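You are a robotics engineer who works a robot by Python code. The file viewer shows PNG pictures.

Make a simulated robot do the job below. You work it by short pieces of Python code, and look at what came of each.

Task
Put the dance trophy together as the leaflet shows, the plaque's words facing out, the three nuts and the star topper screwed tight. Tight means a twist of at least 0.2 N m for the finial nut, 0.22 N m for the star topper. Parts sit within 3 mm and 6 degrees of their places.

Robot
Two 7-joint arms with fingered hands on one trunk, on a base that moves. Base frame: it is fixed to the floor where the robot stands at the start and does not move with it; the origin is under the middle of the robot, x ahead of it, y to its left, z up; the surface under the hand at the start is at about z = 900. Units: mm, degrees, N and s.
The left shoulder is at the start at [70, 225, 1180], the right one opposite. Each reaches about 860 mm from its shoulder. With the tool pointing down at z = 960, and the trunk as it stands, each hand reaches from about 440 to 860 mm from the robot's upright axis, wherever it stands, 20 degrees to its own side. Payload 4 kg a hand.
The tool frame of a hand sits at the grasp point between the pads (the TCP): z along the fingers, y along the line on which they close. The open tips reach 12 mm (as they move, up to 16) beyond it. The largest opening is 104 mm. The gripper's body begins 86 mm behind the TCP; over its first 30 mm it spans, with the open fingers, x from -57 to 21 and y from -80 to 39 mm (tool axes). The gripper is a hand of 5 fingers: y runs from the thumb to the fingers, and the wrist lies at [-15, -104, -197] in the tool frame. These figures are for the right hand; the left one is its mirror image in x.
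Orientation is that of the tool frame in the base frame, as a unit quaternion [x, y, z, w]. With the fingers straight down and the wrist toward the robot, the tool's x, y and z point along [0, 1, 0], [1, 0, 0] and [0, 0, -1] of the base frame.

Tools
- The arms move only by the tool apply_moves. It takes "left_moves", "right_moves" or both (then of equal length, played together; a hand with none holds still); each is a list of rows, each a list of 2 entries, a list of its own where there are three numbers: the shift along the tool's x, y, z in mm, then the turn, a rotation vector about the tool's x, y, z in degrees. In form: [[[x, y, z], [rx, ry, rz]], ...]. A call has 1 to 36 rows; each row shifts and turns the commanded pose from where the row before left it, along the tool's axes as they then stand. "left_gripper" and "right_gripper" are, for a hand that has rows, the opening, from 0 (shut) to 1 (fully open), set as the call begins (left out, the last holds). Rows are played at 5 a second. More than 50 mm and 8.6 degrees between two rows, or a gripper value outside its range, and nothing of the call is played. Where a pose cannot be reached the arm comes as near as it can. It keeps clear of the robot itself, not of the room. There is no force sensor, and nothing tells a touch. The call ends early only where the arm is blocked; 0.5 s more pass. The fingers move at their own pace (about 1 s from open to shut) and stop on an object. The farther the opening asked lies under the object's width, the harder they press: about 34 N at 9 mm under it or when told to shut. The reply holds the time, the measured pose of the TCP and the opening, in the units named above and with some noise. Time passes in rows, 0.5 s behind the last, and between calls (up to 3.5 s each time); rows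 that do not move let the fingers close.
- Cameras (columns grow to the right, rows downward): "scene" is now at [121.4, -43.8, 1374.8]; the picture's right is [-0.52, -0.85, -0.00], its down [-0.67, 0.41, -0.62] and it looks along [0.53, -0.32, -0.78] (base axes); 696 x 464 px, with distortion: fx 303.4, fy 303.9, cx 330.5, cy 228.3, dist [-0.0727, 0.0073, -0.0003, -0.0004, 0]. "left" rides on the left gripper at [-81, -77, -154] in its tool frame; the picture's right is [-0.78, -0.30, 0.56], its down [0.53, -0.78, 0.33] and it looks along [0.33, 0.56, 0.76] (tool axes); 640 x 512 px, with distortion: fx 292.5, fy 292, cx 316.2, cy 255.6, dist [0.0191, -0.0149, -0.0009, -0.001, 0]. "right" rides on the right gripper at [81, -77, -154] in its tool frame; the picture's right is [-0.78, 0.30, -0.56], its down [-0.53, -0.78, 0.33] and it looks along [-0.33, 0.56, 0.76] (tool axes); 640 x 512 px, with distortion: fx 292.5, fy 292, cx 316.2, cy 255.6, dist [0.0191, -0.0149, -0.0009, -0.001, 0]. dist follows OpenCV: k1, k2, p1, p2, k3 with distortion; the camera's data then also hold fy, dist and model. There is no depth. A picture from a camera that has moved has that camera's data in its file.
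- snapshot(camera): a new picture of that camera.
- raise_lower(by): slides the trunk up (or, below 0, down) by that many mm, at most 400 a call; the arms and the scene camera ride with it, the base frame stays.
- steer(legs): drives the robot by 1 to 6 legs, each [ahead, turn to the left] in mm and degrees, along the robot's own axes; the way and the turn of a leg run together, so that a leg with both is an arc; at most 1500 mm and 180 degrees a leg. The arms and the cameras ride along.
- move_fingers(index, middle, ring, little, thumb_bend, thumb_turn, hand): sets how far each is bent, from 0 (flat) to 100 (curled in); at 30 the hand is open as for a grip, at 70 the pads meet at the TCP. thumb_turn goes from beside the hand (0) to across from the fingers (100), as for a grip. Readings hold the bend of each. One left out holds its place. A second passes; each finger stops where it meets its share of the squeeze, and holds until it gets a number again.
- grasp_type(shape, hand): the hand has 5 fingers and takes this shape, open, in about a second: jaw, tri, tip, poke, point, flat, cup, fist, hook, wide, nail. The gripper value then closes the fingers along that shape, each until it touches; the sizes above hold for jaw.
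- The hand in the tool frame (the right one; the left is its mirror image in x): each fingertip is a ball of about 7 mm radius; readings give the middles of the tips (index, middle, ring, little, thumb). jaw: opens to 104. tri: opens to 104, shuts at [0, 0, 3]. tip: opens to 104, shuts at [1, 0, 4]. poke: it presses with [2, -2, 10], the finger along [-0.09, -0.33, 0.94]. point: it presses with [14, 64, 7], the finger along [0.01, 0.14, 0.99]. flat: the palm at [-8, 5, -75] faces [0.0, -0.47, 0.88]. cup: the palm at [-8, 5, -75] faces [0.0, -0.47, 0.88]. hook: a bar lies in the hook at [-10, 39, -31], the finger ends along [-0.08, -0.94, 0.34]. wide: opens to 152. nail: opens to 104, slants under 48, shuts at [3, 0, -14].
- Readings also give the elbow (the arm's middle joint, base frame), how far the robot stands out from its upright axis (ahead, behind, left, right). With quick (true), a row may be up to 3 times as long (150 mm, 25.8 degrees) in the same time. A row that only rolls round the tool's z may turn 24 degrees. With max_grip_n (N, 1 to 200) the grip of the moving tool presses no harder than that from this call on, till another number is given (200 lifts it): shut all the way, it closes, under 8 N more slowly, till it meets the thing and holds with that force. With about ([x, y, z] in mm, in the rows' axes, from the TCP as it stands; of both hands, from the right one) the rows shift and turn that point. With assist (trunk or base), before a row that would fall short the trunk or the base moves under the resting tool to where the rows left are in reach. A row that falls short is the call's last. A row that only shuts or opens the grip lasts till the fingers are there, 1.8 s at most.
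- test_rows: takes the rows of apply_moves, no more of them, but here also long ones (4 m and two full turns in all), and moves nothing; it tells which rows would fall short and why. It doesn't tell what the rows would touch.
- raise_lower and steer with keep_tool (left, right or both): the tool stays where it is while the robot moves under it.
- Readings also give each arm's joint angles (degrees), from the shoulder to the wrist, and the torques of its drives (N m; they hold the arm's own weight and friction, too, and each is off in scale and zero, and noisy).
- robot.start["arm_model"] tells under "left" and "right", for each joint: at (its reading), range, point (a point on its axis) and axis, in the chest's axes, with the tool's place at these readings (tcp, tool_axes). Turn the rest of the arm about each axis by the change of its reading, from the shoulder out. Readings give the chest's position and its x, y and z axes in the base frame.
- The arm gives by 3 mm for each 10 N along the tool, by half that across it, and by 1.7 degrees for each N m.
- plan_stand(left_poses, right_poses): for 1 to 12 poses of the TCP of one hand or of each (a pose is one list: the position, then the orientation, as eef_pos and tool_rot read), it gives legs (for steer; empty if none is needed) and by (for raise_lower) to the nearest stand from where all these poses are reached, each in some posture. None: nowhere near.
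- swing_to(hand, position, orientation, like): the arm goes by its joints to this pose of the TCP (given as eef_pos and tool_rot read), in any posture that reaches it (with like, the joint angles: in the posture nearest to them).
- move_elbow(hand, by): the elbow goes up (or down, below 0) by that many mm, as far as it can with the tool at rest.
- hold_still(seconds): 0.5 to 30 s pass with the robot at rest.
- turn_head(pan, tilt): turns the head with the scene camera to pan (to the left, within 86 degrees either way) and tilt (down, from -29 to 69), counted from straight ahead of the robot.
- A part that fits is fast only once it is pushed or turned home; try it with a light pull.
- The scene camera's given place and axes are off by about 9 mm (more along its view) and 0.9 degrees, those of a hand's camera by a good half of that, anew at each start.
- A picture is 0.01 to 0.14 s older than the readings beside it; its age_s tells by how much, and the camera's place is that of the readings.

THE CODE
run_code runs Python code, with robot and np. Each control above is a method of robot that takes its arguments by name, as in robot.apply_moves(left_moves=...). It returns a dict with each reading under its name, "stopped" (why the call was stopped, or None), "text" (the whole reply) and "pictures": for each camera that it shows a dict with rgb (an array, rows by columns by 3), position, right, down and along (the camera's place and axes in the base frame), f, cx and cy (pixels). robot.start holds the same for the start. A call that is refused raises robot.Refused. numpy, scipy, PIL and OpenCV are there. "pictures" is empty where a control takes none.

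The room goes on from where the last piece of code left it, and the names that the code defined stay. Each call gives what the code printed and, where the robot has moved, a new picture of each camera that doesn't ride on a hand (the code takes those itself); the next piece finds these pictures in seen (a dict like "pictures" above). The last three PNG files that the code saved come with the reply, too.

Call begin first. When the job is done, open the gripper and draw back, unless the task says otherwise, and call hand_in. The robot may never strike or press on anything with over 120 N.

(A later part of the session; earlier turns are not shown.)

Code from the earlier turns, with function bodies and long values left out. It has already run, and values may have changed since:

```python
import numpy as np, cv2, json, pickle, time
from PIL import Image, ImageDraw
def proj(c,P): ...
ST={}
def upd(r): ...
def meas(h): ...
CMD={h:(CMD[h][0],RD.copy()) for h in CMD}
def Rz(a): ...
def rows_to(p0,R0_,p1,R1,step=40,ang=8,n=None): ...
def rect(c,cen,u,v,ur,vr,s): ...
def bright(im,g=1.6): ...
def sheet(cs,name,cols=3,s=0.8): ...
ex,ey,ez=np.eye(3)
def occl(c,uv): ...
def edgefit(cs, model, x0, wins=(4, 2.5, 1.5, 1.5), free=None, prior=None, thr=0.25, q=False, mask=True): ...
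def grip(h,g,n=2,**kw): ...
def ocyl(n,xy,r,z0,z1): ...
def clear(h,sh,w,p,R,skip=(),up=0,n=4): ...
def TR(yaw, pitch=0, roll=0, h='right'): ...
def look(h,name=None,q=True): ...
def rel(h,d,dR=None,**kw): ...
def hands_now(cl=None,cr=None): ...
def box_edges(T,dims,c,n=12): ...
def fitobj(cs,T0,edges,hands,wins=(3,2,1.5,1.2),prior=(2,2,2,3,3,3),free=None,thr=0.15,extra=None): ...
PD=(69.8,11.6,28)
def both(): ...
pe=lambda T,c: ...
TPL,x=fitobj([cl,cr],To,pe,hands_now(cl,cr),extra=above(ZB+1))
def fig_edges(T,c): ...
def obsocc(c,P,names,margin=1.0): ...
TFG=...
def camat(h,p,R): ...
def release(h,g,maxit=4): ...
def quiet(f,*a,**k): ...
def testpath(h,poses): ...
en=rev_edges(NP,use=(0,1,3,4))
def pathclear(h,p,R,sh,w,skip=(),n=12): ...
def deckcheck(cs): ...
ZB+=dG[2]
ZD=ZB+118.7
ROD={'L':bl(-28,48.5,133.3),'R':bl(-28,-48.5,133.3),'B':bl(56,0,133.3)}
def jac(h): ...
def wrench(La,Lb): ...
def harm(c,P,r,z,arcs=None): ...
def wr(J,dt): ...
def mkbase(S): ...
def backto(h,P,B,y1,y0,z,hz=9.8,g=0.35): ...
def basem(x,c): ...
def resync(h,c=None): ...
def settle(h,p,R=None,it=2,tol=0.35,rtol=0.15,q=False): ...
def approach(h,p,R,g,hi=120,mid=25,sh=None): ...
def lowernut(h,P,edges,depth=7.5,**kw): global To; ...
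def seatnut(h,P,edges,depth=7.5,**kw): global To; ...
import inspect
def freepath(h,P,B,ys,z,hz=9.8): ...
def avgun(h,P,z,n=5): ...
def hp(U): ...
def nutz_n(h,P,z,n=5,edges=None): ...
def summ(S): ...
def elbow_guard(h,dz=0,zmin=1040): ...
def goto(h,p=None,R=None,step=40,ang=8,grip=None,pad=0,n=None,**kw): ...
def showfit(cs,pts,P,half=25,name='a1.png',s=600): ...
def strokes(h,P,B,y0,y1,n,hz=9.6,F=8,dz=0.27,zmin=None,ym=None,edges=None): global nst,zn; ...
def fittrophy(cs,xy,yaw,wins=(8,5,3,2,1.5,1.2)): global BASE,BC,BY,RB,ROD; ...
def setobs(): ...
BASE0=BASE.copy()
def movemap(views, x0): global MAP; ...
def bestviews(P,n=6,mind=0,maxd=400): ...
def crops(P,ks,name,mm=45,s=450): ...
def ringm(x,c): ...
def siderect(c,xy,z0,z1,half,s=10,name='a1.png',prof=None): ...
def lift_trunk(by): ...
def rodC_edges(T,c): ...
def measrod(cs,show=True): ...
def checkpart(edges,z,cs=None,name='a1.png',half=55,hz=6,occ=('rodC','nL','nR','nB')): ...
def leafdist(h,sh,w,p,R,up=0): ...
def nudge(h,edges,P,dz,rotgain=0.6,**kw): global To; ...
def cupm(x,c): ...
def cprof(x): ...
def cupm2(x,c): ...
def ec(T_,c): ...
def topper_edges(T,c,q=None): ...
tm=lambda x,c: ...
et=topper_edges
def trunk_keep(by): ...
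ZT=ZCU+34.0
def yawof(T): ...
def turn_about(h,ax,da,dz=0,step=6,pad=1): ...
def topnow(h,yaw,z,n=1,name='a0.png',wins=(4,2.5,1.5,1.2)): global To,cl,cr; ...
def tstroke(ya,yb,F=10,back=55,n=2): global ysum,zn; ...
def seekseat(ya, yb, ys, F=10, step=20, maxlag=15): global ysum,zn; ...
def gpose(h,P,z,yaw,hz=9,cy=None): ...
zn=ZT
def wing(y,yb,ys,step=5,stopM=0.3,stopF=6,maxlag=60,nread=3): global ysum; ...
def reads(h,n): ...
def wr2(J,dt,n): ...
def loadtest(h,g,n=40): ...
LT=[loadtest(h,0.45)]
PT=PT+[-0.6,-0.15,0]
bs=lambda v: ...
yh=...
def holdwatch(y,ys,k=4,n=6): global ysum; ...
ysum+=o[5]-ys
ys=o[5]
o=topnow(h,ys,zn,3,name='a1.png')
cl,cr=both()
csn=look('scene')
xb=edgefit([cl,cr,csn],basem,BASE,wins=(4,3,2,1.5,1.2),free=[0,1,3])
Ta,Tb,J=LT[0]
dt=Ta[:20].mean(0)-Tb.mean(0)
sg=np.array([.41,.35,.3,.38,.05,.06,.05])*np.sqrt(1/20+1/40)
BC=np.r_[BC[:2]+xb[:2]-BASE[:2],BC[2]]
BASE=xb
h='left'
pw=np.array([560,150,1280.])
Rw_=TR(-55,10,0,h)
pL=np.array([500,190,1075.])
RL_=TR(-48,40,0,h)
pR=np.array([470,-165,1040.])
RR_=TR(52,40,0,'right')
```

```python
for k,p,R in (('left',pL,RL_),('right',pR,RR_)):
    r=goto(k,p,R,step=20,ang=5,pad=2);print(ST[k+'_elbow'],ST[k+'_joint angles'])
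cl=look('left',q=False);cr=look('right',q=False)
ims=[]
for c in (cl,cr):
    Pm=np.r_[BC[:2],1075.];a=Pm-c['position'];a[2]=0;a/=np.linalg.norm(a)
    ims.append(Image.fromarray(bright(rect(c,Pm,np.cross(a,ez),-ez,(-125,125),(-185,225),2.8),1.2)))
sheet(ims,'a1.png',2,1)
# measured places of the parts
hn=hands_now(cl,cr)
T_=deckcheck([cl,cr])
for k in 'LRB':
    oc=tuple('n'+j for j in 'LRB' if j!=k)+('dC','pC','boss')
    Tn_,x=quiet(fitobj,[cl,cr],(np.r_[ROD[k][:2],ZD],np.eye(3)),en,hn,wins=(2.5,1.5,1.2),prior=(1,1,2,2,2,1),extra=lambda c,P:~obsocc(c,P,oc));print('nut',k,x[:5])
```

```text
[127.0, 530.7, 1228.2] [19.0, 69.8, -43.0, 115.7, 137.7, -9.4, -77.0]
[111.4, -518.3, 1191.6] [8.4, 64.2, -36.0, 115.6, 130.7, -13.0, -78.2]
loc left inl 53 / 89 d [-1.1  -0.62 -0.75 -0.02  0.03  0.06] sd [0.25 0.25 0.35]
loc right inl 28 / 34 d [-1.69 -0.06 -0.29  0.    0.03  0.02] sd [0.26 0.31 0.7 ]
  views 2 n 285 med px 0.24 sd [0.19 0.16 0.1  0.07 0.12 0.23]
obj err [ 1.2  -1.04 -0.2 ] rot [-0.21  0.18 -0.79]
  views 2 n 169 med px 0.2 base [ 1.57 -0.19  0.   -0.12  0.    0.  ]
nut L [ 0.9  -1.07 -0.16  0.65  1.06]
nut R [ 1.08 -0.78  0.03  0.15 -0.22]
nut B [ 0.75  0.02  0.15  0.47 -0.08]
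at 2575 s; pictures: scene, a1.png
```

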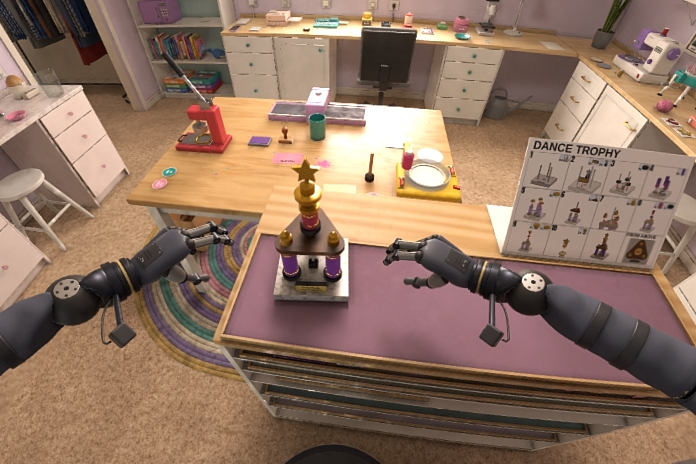

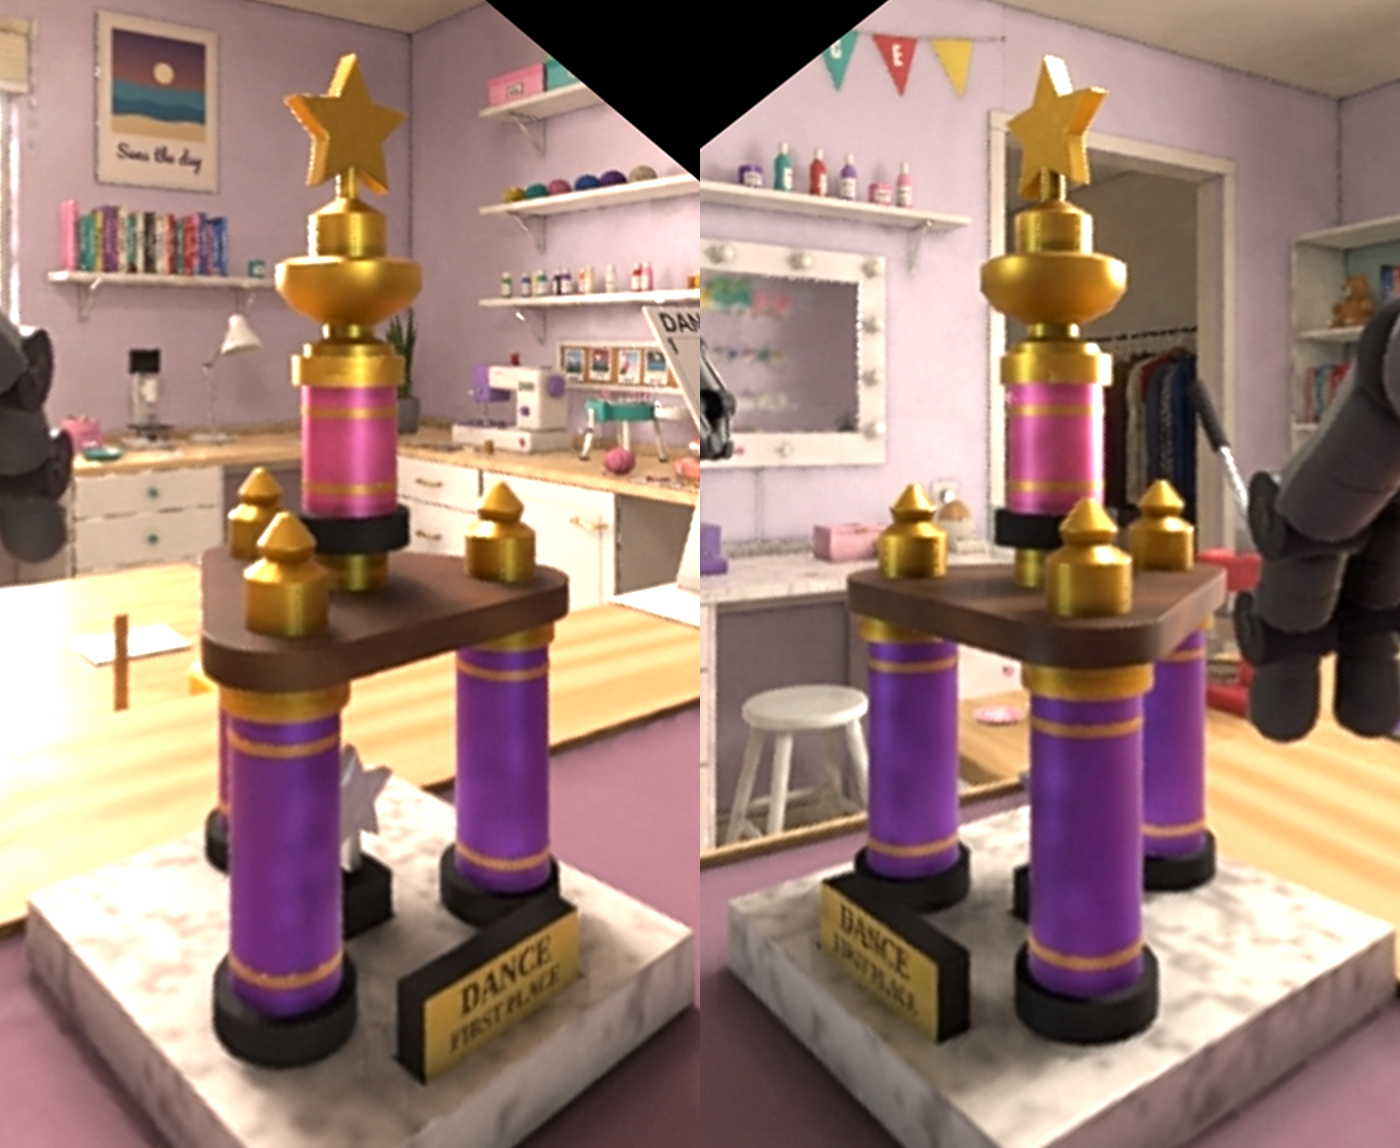

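```python
xb=edgefit([cl,cr],basem,BASE,wins=(3,2,1.5,1.2),free=[0,1,3]);print(xb)
def moved(T): 
    dR=Rz(xb[3]-BASE0[3]);return np.r_[xb[:2],0]+dR@(T[0]-np.r_[BASE0[:2],0]),dR@T[1]
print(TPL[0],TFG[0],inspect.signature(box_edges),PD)
csn=look('scene');pts=[]
for nm,T0,ed in (('plaque',TPL,pe),('small star',TFG,fig_edges)):
    try:
        T1=moved(T0);Tq,x=fitobj([cl,cr],T1,ed,hn,wins=(3,2,1.5,1.2),prior=(2,2,2,3,3,3),extra=lambda c,P:~obsocc(c,P,('cL','cR','dL','dR'))&(P[:,2]>ZB+0.5));print(nm,x);pts.append(fitobj.pts)
    except Exception as e: print(nm,'err',e)
showfit([cl,cr],[np.vstack([p[i] for p in pts]) for i in range(2)],np.r_[BC[:2]-[35,-3],955],half=75,s=750)
```

```text
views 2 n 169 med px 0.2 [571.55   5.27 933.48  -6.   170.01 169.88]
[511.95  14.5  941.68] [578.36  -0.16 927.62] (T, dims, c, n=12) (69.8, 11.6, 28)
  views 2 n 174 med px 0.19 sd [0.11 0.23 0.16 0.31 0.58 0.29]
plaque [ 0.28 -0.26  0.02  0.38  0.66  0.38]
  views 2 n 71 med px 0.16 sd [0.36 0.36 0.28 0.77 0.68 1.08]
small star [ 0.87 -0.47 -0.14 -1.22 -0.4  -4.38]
at 2575 s; pictures: a1.png
```

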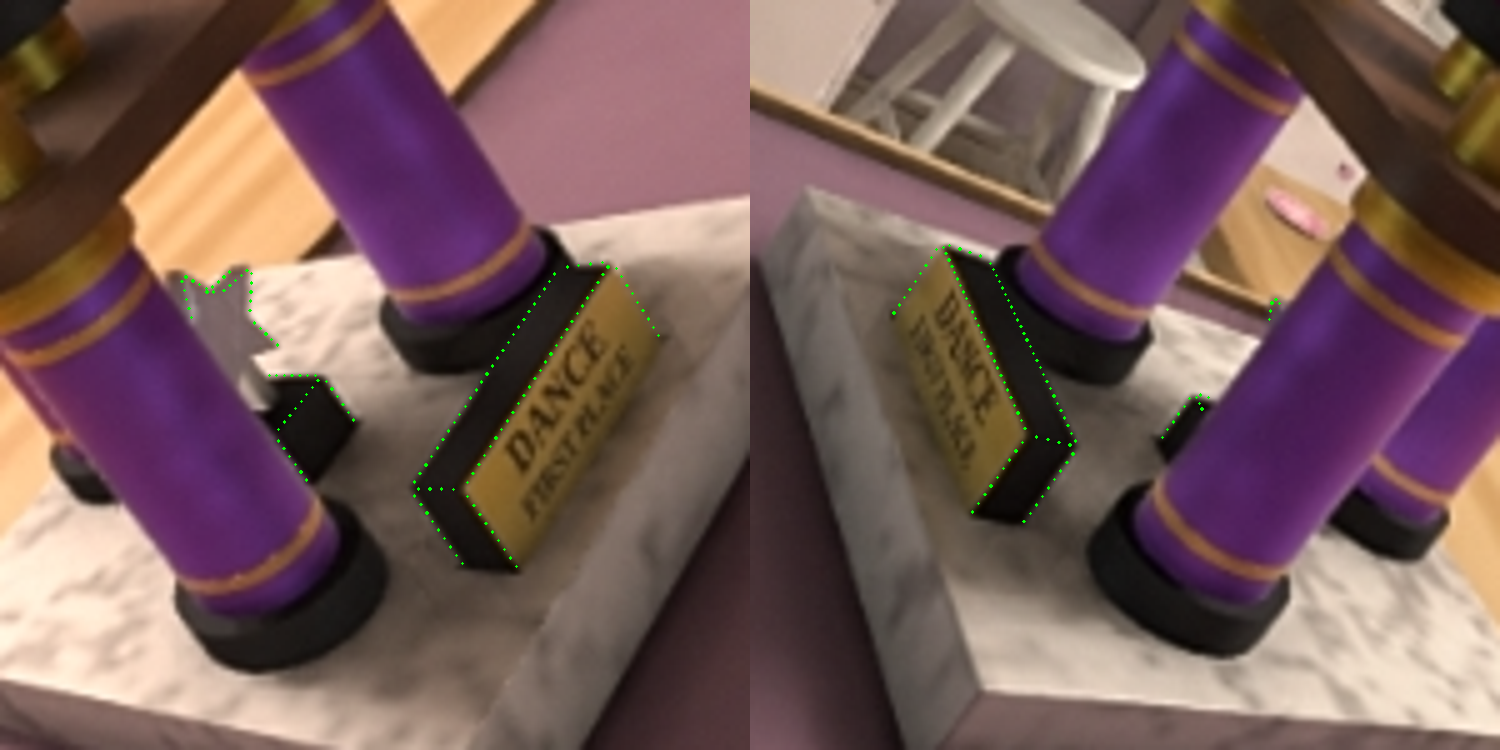

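```python
h='right';resync(h);fv=[cl,cr]
for p,R in ((np.array([600,-165,1040.]),TR(92,35)),(np.array([470,-165,1040.]),TR(45,40)),(np.array([425,-75,1015.]),TR(-3,38))):
    cl_=pathclear(h,p,R,'tri',50);print(cl_,proj(camat(h,p,R),np.array([[*BC[:2],965]])))
    t=robot.test_rows(right_moves=rows_to(*CMD[h],p,R,step=100,ang=15))['text']
    if cl_[0]<25 or 'every row is in reach' not in t: print('skip',t[:200]);continue
    r=goto(h,p,R,step=20,ang=5,pad=2);print(ST['right_elbow'])
    if r['stopped']:break
    fv.append(look(h,q=False))
xb=edgefit(fv,basem,xb,wins=(3,2,1.5,1.2),free=[0,1,3]);print(xb)
Tq,x=fitobj(fv,moved(TFG),fig_edges,[],wins=(3,2,1.5,1.2),prior=(2,2,2,3,3,5),extra=lambda c,P:~obsocc(c,P,('cL','cR','cB','dL','dR','plq'))&~occl(c,proj(c,P))&(P[:,2]>ZB+0.5));print('small star',x)
showfit(fv[2:],fitobj.pts[2:],np.r_[BC[:2],960],half=42,s=600)
```

```text
resync right (array([-0.04, -0.68, -1.28]), array([-0.16,  0.22,  0.02]))
(53.2, 'deck', 'index', 0) [[249.98 257.  ]]
[315.2, -384.4, 1183.1]
loc right inl 39 / 63 d [ 0.7   1.42  0.52  0.01 -0.03 -0.03] sd [0.32 0.27 0.42]
(53.0, 'deck', 'index', 0) [[225.36 250.53]]
[111.2, -525.3, 1211.3]
loc right inl 24 / 31 d [-0.19 -0.05 -0.1  -0.02  0.04  0.  ] sd [0.33 0.32 0.7 ]
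(48.1, 'deck', 'index', 0) [[200.09 224.77]]
[158.0, -382.0, 1062.0]
loc right inl 18 / 43 d [ 0.19 -0.16 -0.09  0.   -0.03  0.05] sd [0.39 0.27 0.44]
  views 5 n 407 med px 0.2 [571.38   5.38 933.48  -5.96 170.01 169.88]
  views 5 n 266 med px 0.22 sd [0.2  0.14 0.1  0.21 0.28 0.52]
small star [ 0.83 -0.72 -0.08 -1.06 -0.57 -1.58]
at 2583 s; pictures: scene, a1.png
```

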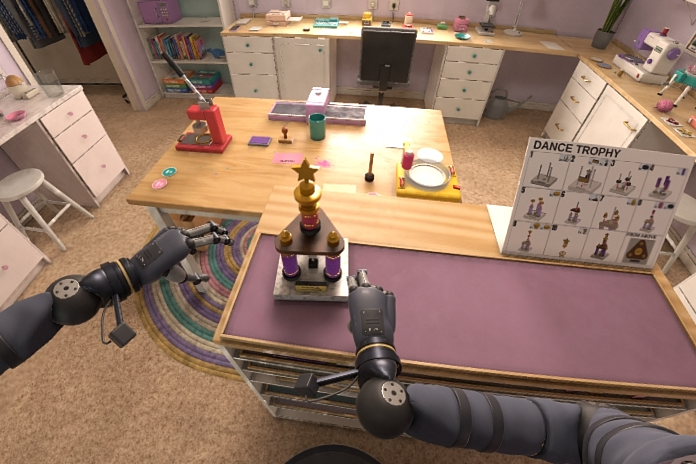

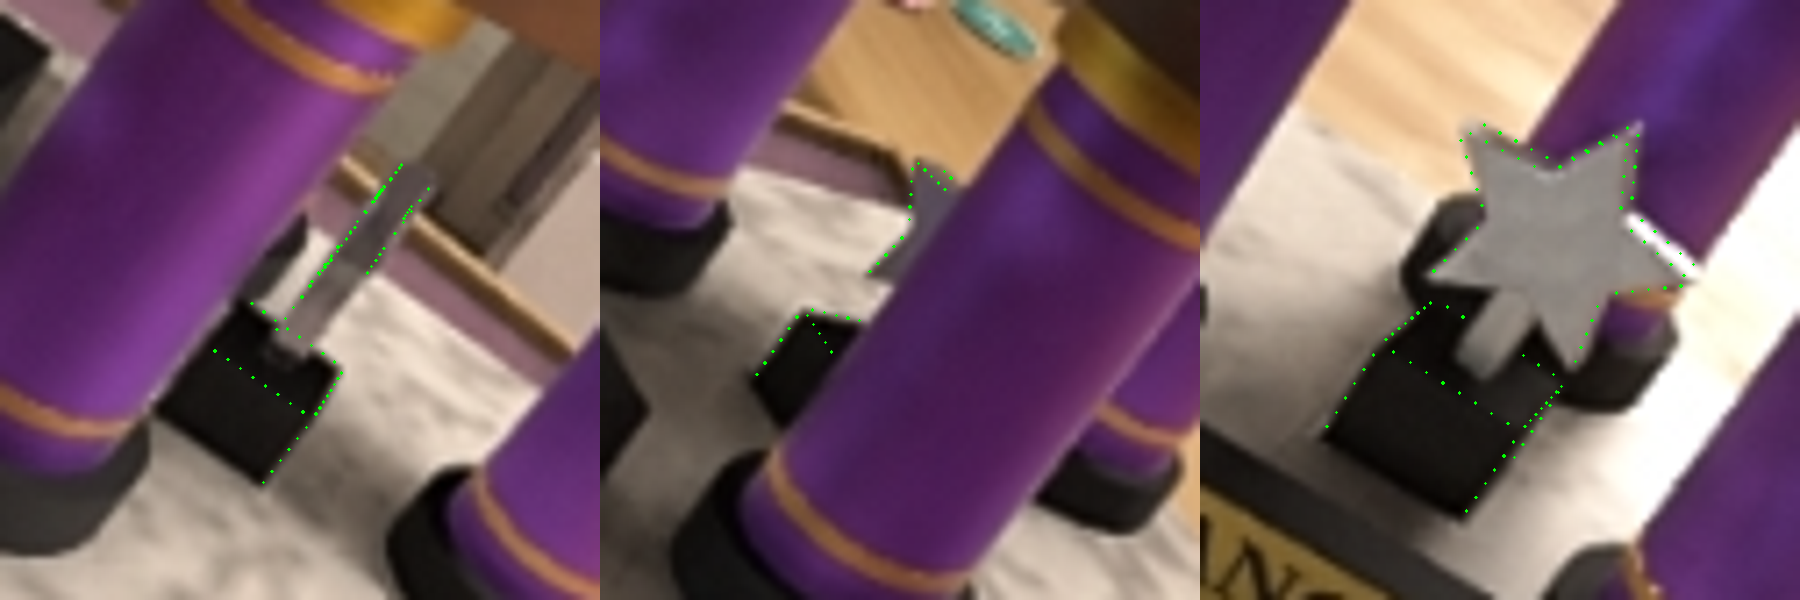

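```python
for k,p,R in (('right',np.array([420,-260,1130.]),TR(10,25)),('left',np.array([430,270,1140.]),TR(-20,25,0,'left'))):
    print(k,pathclear(k,p,R,'tri',80));testpath(k,[(p,R)])
    r=goto(k,p,R,step=20,ang=5,pad=1);grip(k,1.0,6);print(ST[k+'_gripper_width'],ST[k+'_elbow'])
upd(robot.hold_still(seconds=3))
cl,cr=both();csn=look('scene')
o=topnow('left',ys,zn,1,name=None);print(edgefit([cl,cr,csn],basem,xb,wins=(3,2,1.5,1.2),free=[0,1,3]))
Image.fromarray(csn['rgb']).crop((200,130,430,330)).resize((1035,900),Image.LANCZOS).save('a1.png')
```

```text
right (39.5, 'deck', 'index', 0)
3 ['right hand would fall short: row 2, 3 (row 2: joint 4 at its end (1 is at the shoulder); short by 56.0 mm and 5.0 degrees; the last pose is in reach with the trunk moved by 100.0 mm; with assist the robot looks for a place from which the rows are in reach)']
97.9 [145.6, -470.7, 1132.0]
left (83.5, 'nL', 'index', 0)
3 ['every row is in reach']
95.4 [21.0, 518.1, 1191.9]
topper off [-0.25  1.2  -0.88] tilt [-2.89 -0.97] yaw -11.5 n 132 0.27
  views 3 n 216 med px 0.2 [571.84   5.14 933.48  -5.99 170.01 169.88]
at 2606 s; pictures: scene, a1.png
```

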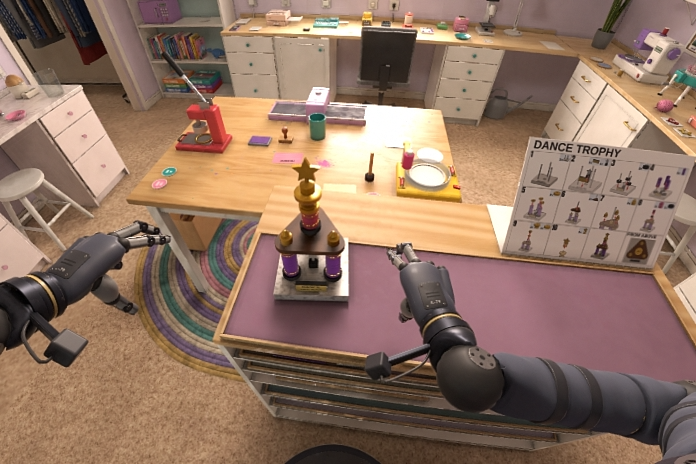

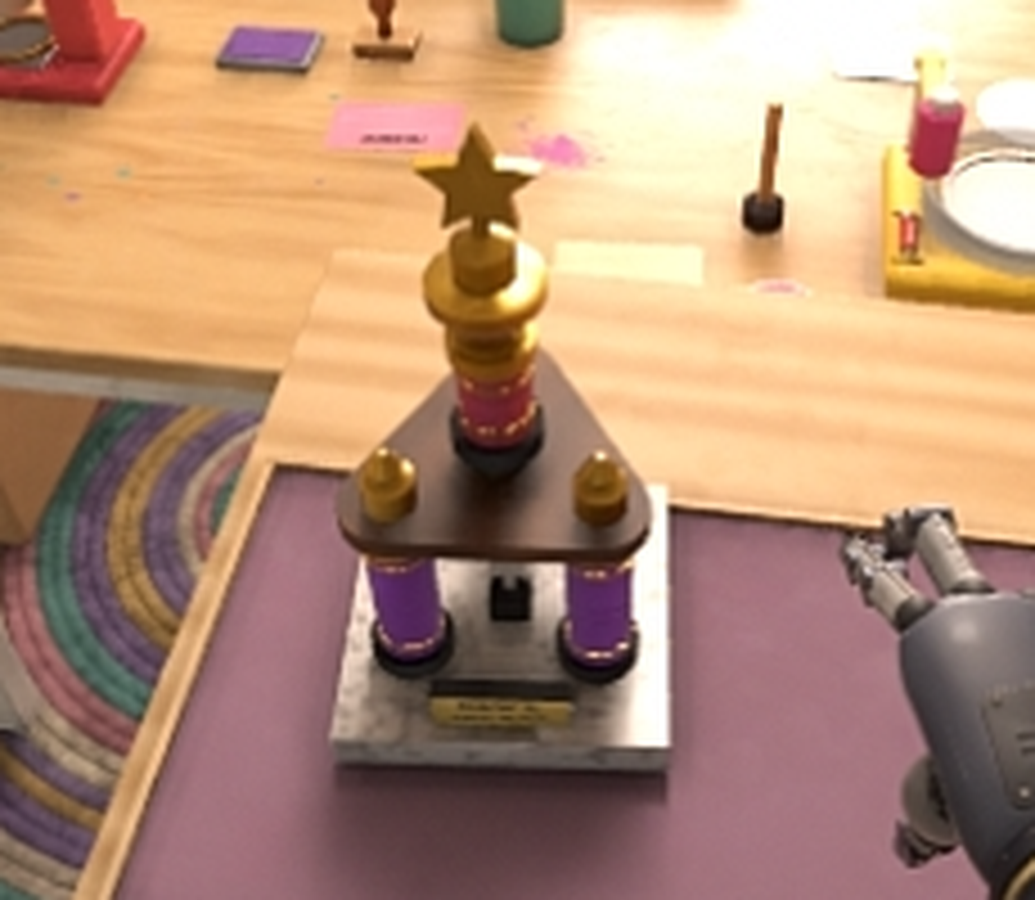

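```python
h='right';CMD[h]=meas(h);resync(h);print(CMD[h][0],ST['right_joint angles'])
def safe(k,p,R,w=104):
    p=np.array(p,float);cl_=pathclear(k,p,R,'tri',w);t=robot.test_rows(**{k+'_moves':rows_to(*CMD[k],p,R,step=60,ang=10)})['text']
    print(k,cl_,'every row is in reach' in t)
    if cl_[0]>30 and 'every row is in reach' in t: return not goto(k,p,R,step=20,ang=5,pad=2)['stopped']
    print(t[:300]);return False
resync('left')
a=safe('right',(500,-230,1130),TR(40,25)) and safe('right',(545,-175,1190),TR(62,25))
b=safe('left',(540,185,1195),TR(-62,25,0,'left'))
if a and b:
    o=topnow('left',ys,zn,3,name='a1.png');print('star vs base',o[5]-xb[3])
    safe('right',(520,-330,1180),TR(30,15));safe('left',(480,320,1180),TR(-25,15,0,'left'))
upd(robot.hold_still(seconds=2));print(ST['left_eef_pos'],ST['right_eef_pos'],ST['left_gripper_width'],ST['right_gripper_width'])
```

```text
resync right (array([-0.19, -0.68, -0.07]), array([-0.02,  0.1 ,  0.09]))
[ 422.81 -150.48 1062.43] [18.0, 50.9, -63.3, 143.8, 150.8, 79.9, -105.3]
resync left (array([-1.15, -1.28, -0.63]), array([ 0.11,  0.19, -0.23]))
right (93.8, 'deck', 'index', 0) False
right hand would fall short: row 1, 3, 4 (row 1: joint 4 at its end (1 is at the shoulder); short by 25.0 mm and 7.0 degrees; another posture of the arm reaches the last pose; with assist the robot looks for a place from which the rows are in reach)
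right fingertips at the last pose, as now bent (ba
left (90.7, 'top', 'index', 0) True
[539.7, 186.5, 1195.2] [423.0, -149.8, 1062.5] 95.4 97.9
at 2618 s; pictures: scene
```

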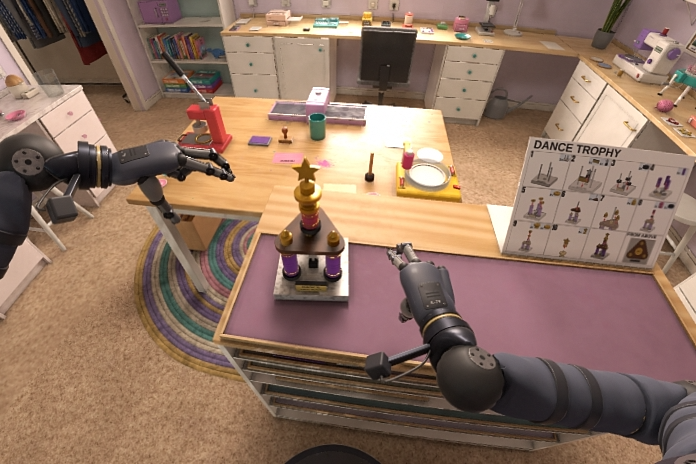

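```python
Rn=CMD['right'][1].copy()
ok=safe('right',(500,-190,1060),Rn) or safe('right',(470,-160,1040),Rn)
print(ST['right_joint angles'])
if ok: ok=safe('right',(540,-260,1090),Rn);print(ST['right_joint angles'],ST['right_elbow'])
res=[]
for i in range(3):
    cl,cr=both();csn=look('scene');T0=(np.r_[PT[:2]+[0.7,0],ZT-0.3],Rz(ys))
    cs=[c for c in (cl,cr,csn) if 20<proj(c,T0[0][None]+[0,0,50])[0,0]<620 and 25<proj(c,T0[0][None]+[0,0,50])[0,1]<440]
    To,x=quiet(fitobj,cs,T0,et,hands_now(cl,cr),wins=(3,2,1.5,1.2),prior=(1,1,1.5,1,1,8));res.append(x)
print([c['cam'] for c in cs],np.mean(res,0),'heading',ys+np.mean(res,0)[5],'base',xb[3])
showfit(cs,fitobj.pts,To[0]+[0,0,35],half=55,s=550)
```

```text
right (92.6, 'deck', 'index', 0) True
[25.3, 55.5, -57.2, 133.2, 163.3, 67.2, -103.5]
right (103.8, 'deck', 'index', 0) False
right hand would fall short: row 1, 2 (row 1: joint 5 at its end (1 is at the shoulder); short by 22.0 mm and 1.0 degrees; another posture of the arm reaches the last pose; with assist the robot looks for a place from which the rows are in reach)
right fingertips at the last pose, as now bent (base 
[25.3, 55.5, -57.2, 133.2, 163.3, 67.2, -103.5] [170.8, -488.2, 1161.0]
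['left', 'scene'] [ 0.6  -1.45 -0.54 -0.11 -0.07  0.36] heading -8.361855034072427 base -5.962203396763894
at 2633 s; pictures: scene, a1.png
```

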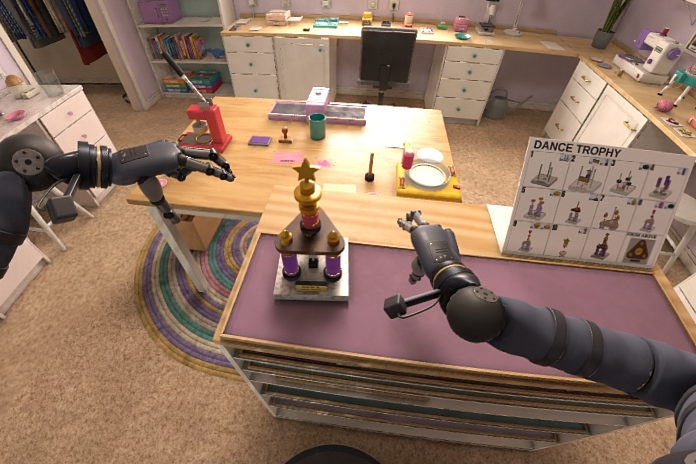

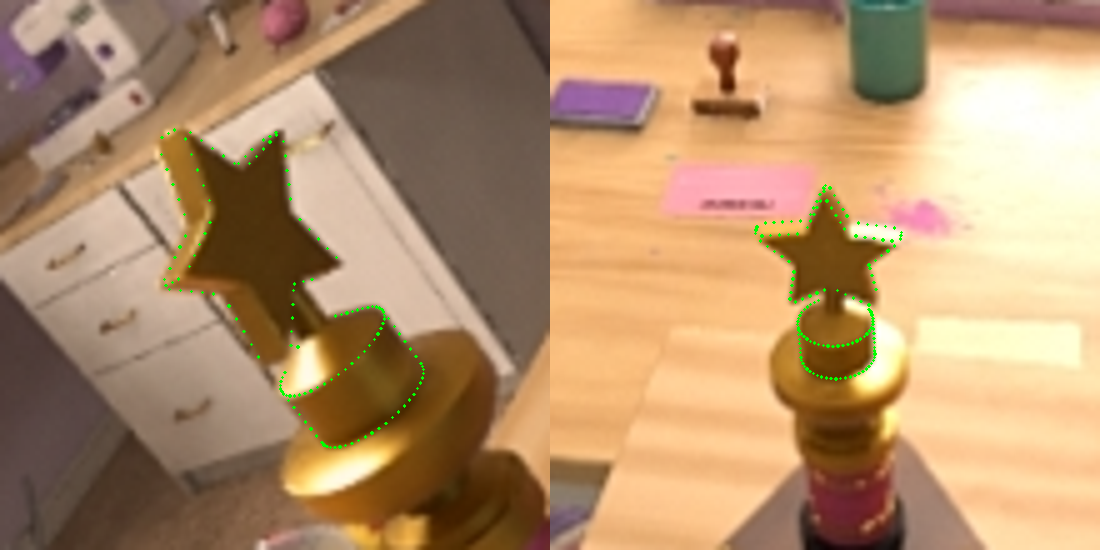

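```python
safe('left',(490,310,1180),TR(-30,20,0,'left'));upd(robot.hold_still(seconds=2))
print(ST['left_eef_pos'],ST['right_eef_pos'],ST['left_gripper_width'],ST['right_gripper_width'],clear('right','tri',104,*meas('right'),n=2),clear('left','tri',104,*meas('left'),n=2))
```

```text
left (90.7, 'top', 'index', 0) True
[490.1, 311.0, 1180.5] [501.4, -189.9, 1059.0] 95.4 97.9 [(103.4, 'deck', 'index', 0), (109.0, 'mat', 'thumb', 0)] [(225.7, 'nL', 'index', 0), (231.5, 'deck', 'index', 0)]
at 2640 s; pictures: scene
```

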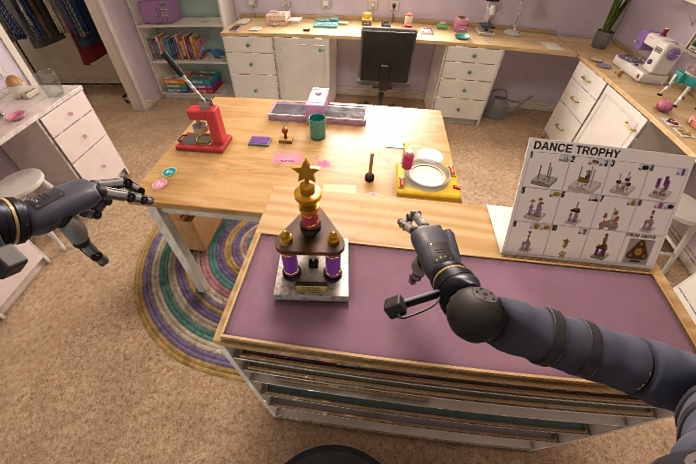

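Request:
hand_in()

```text
Handed in.
```

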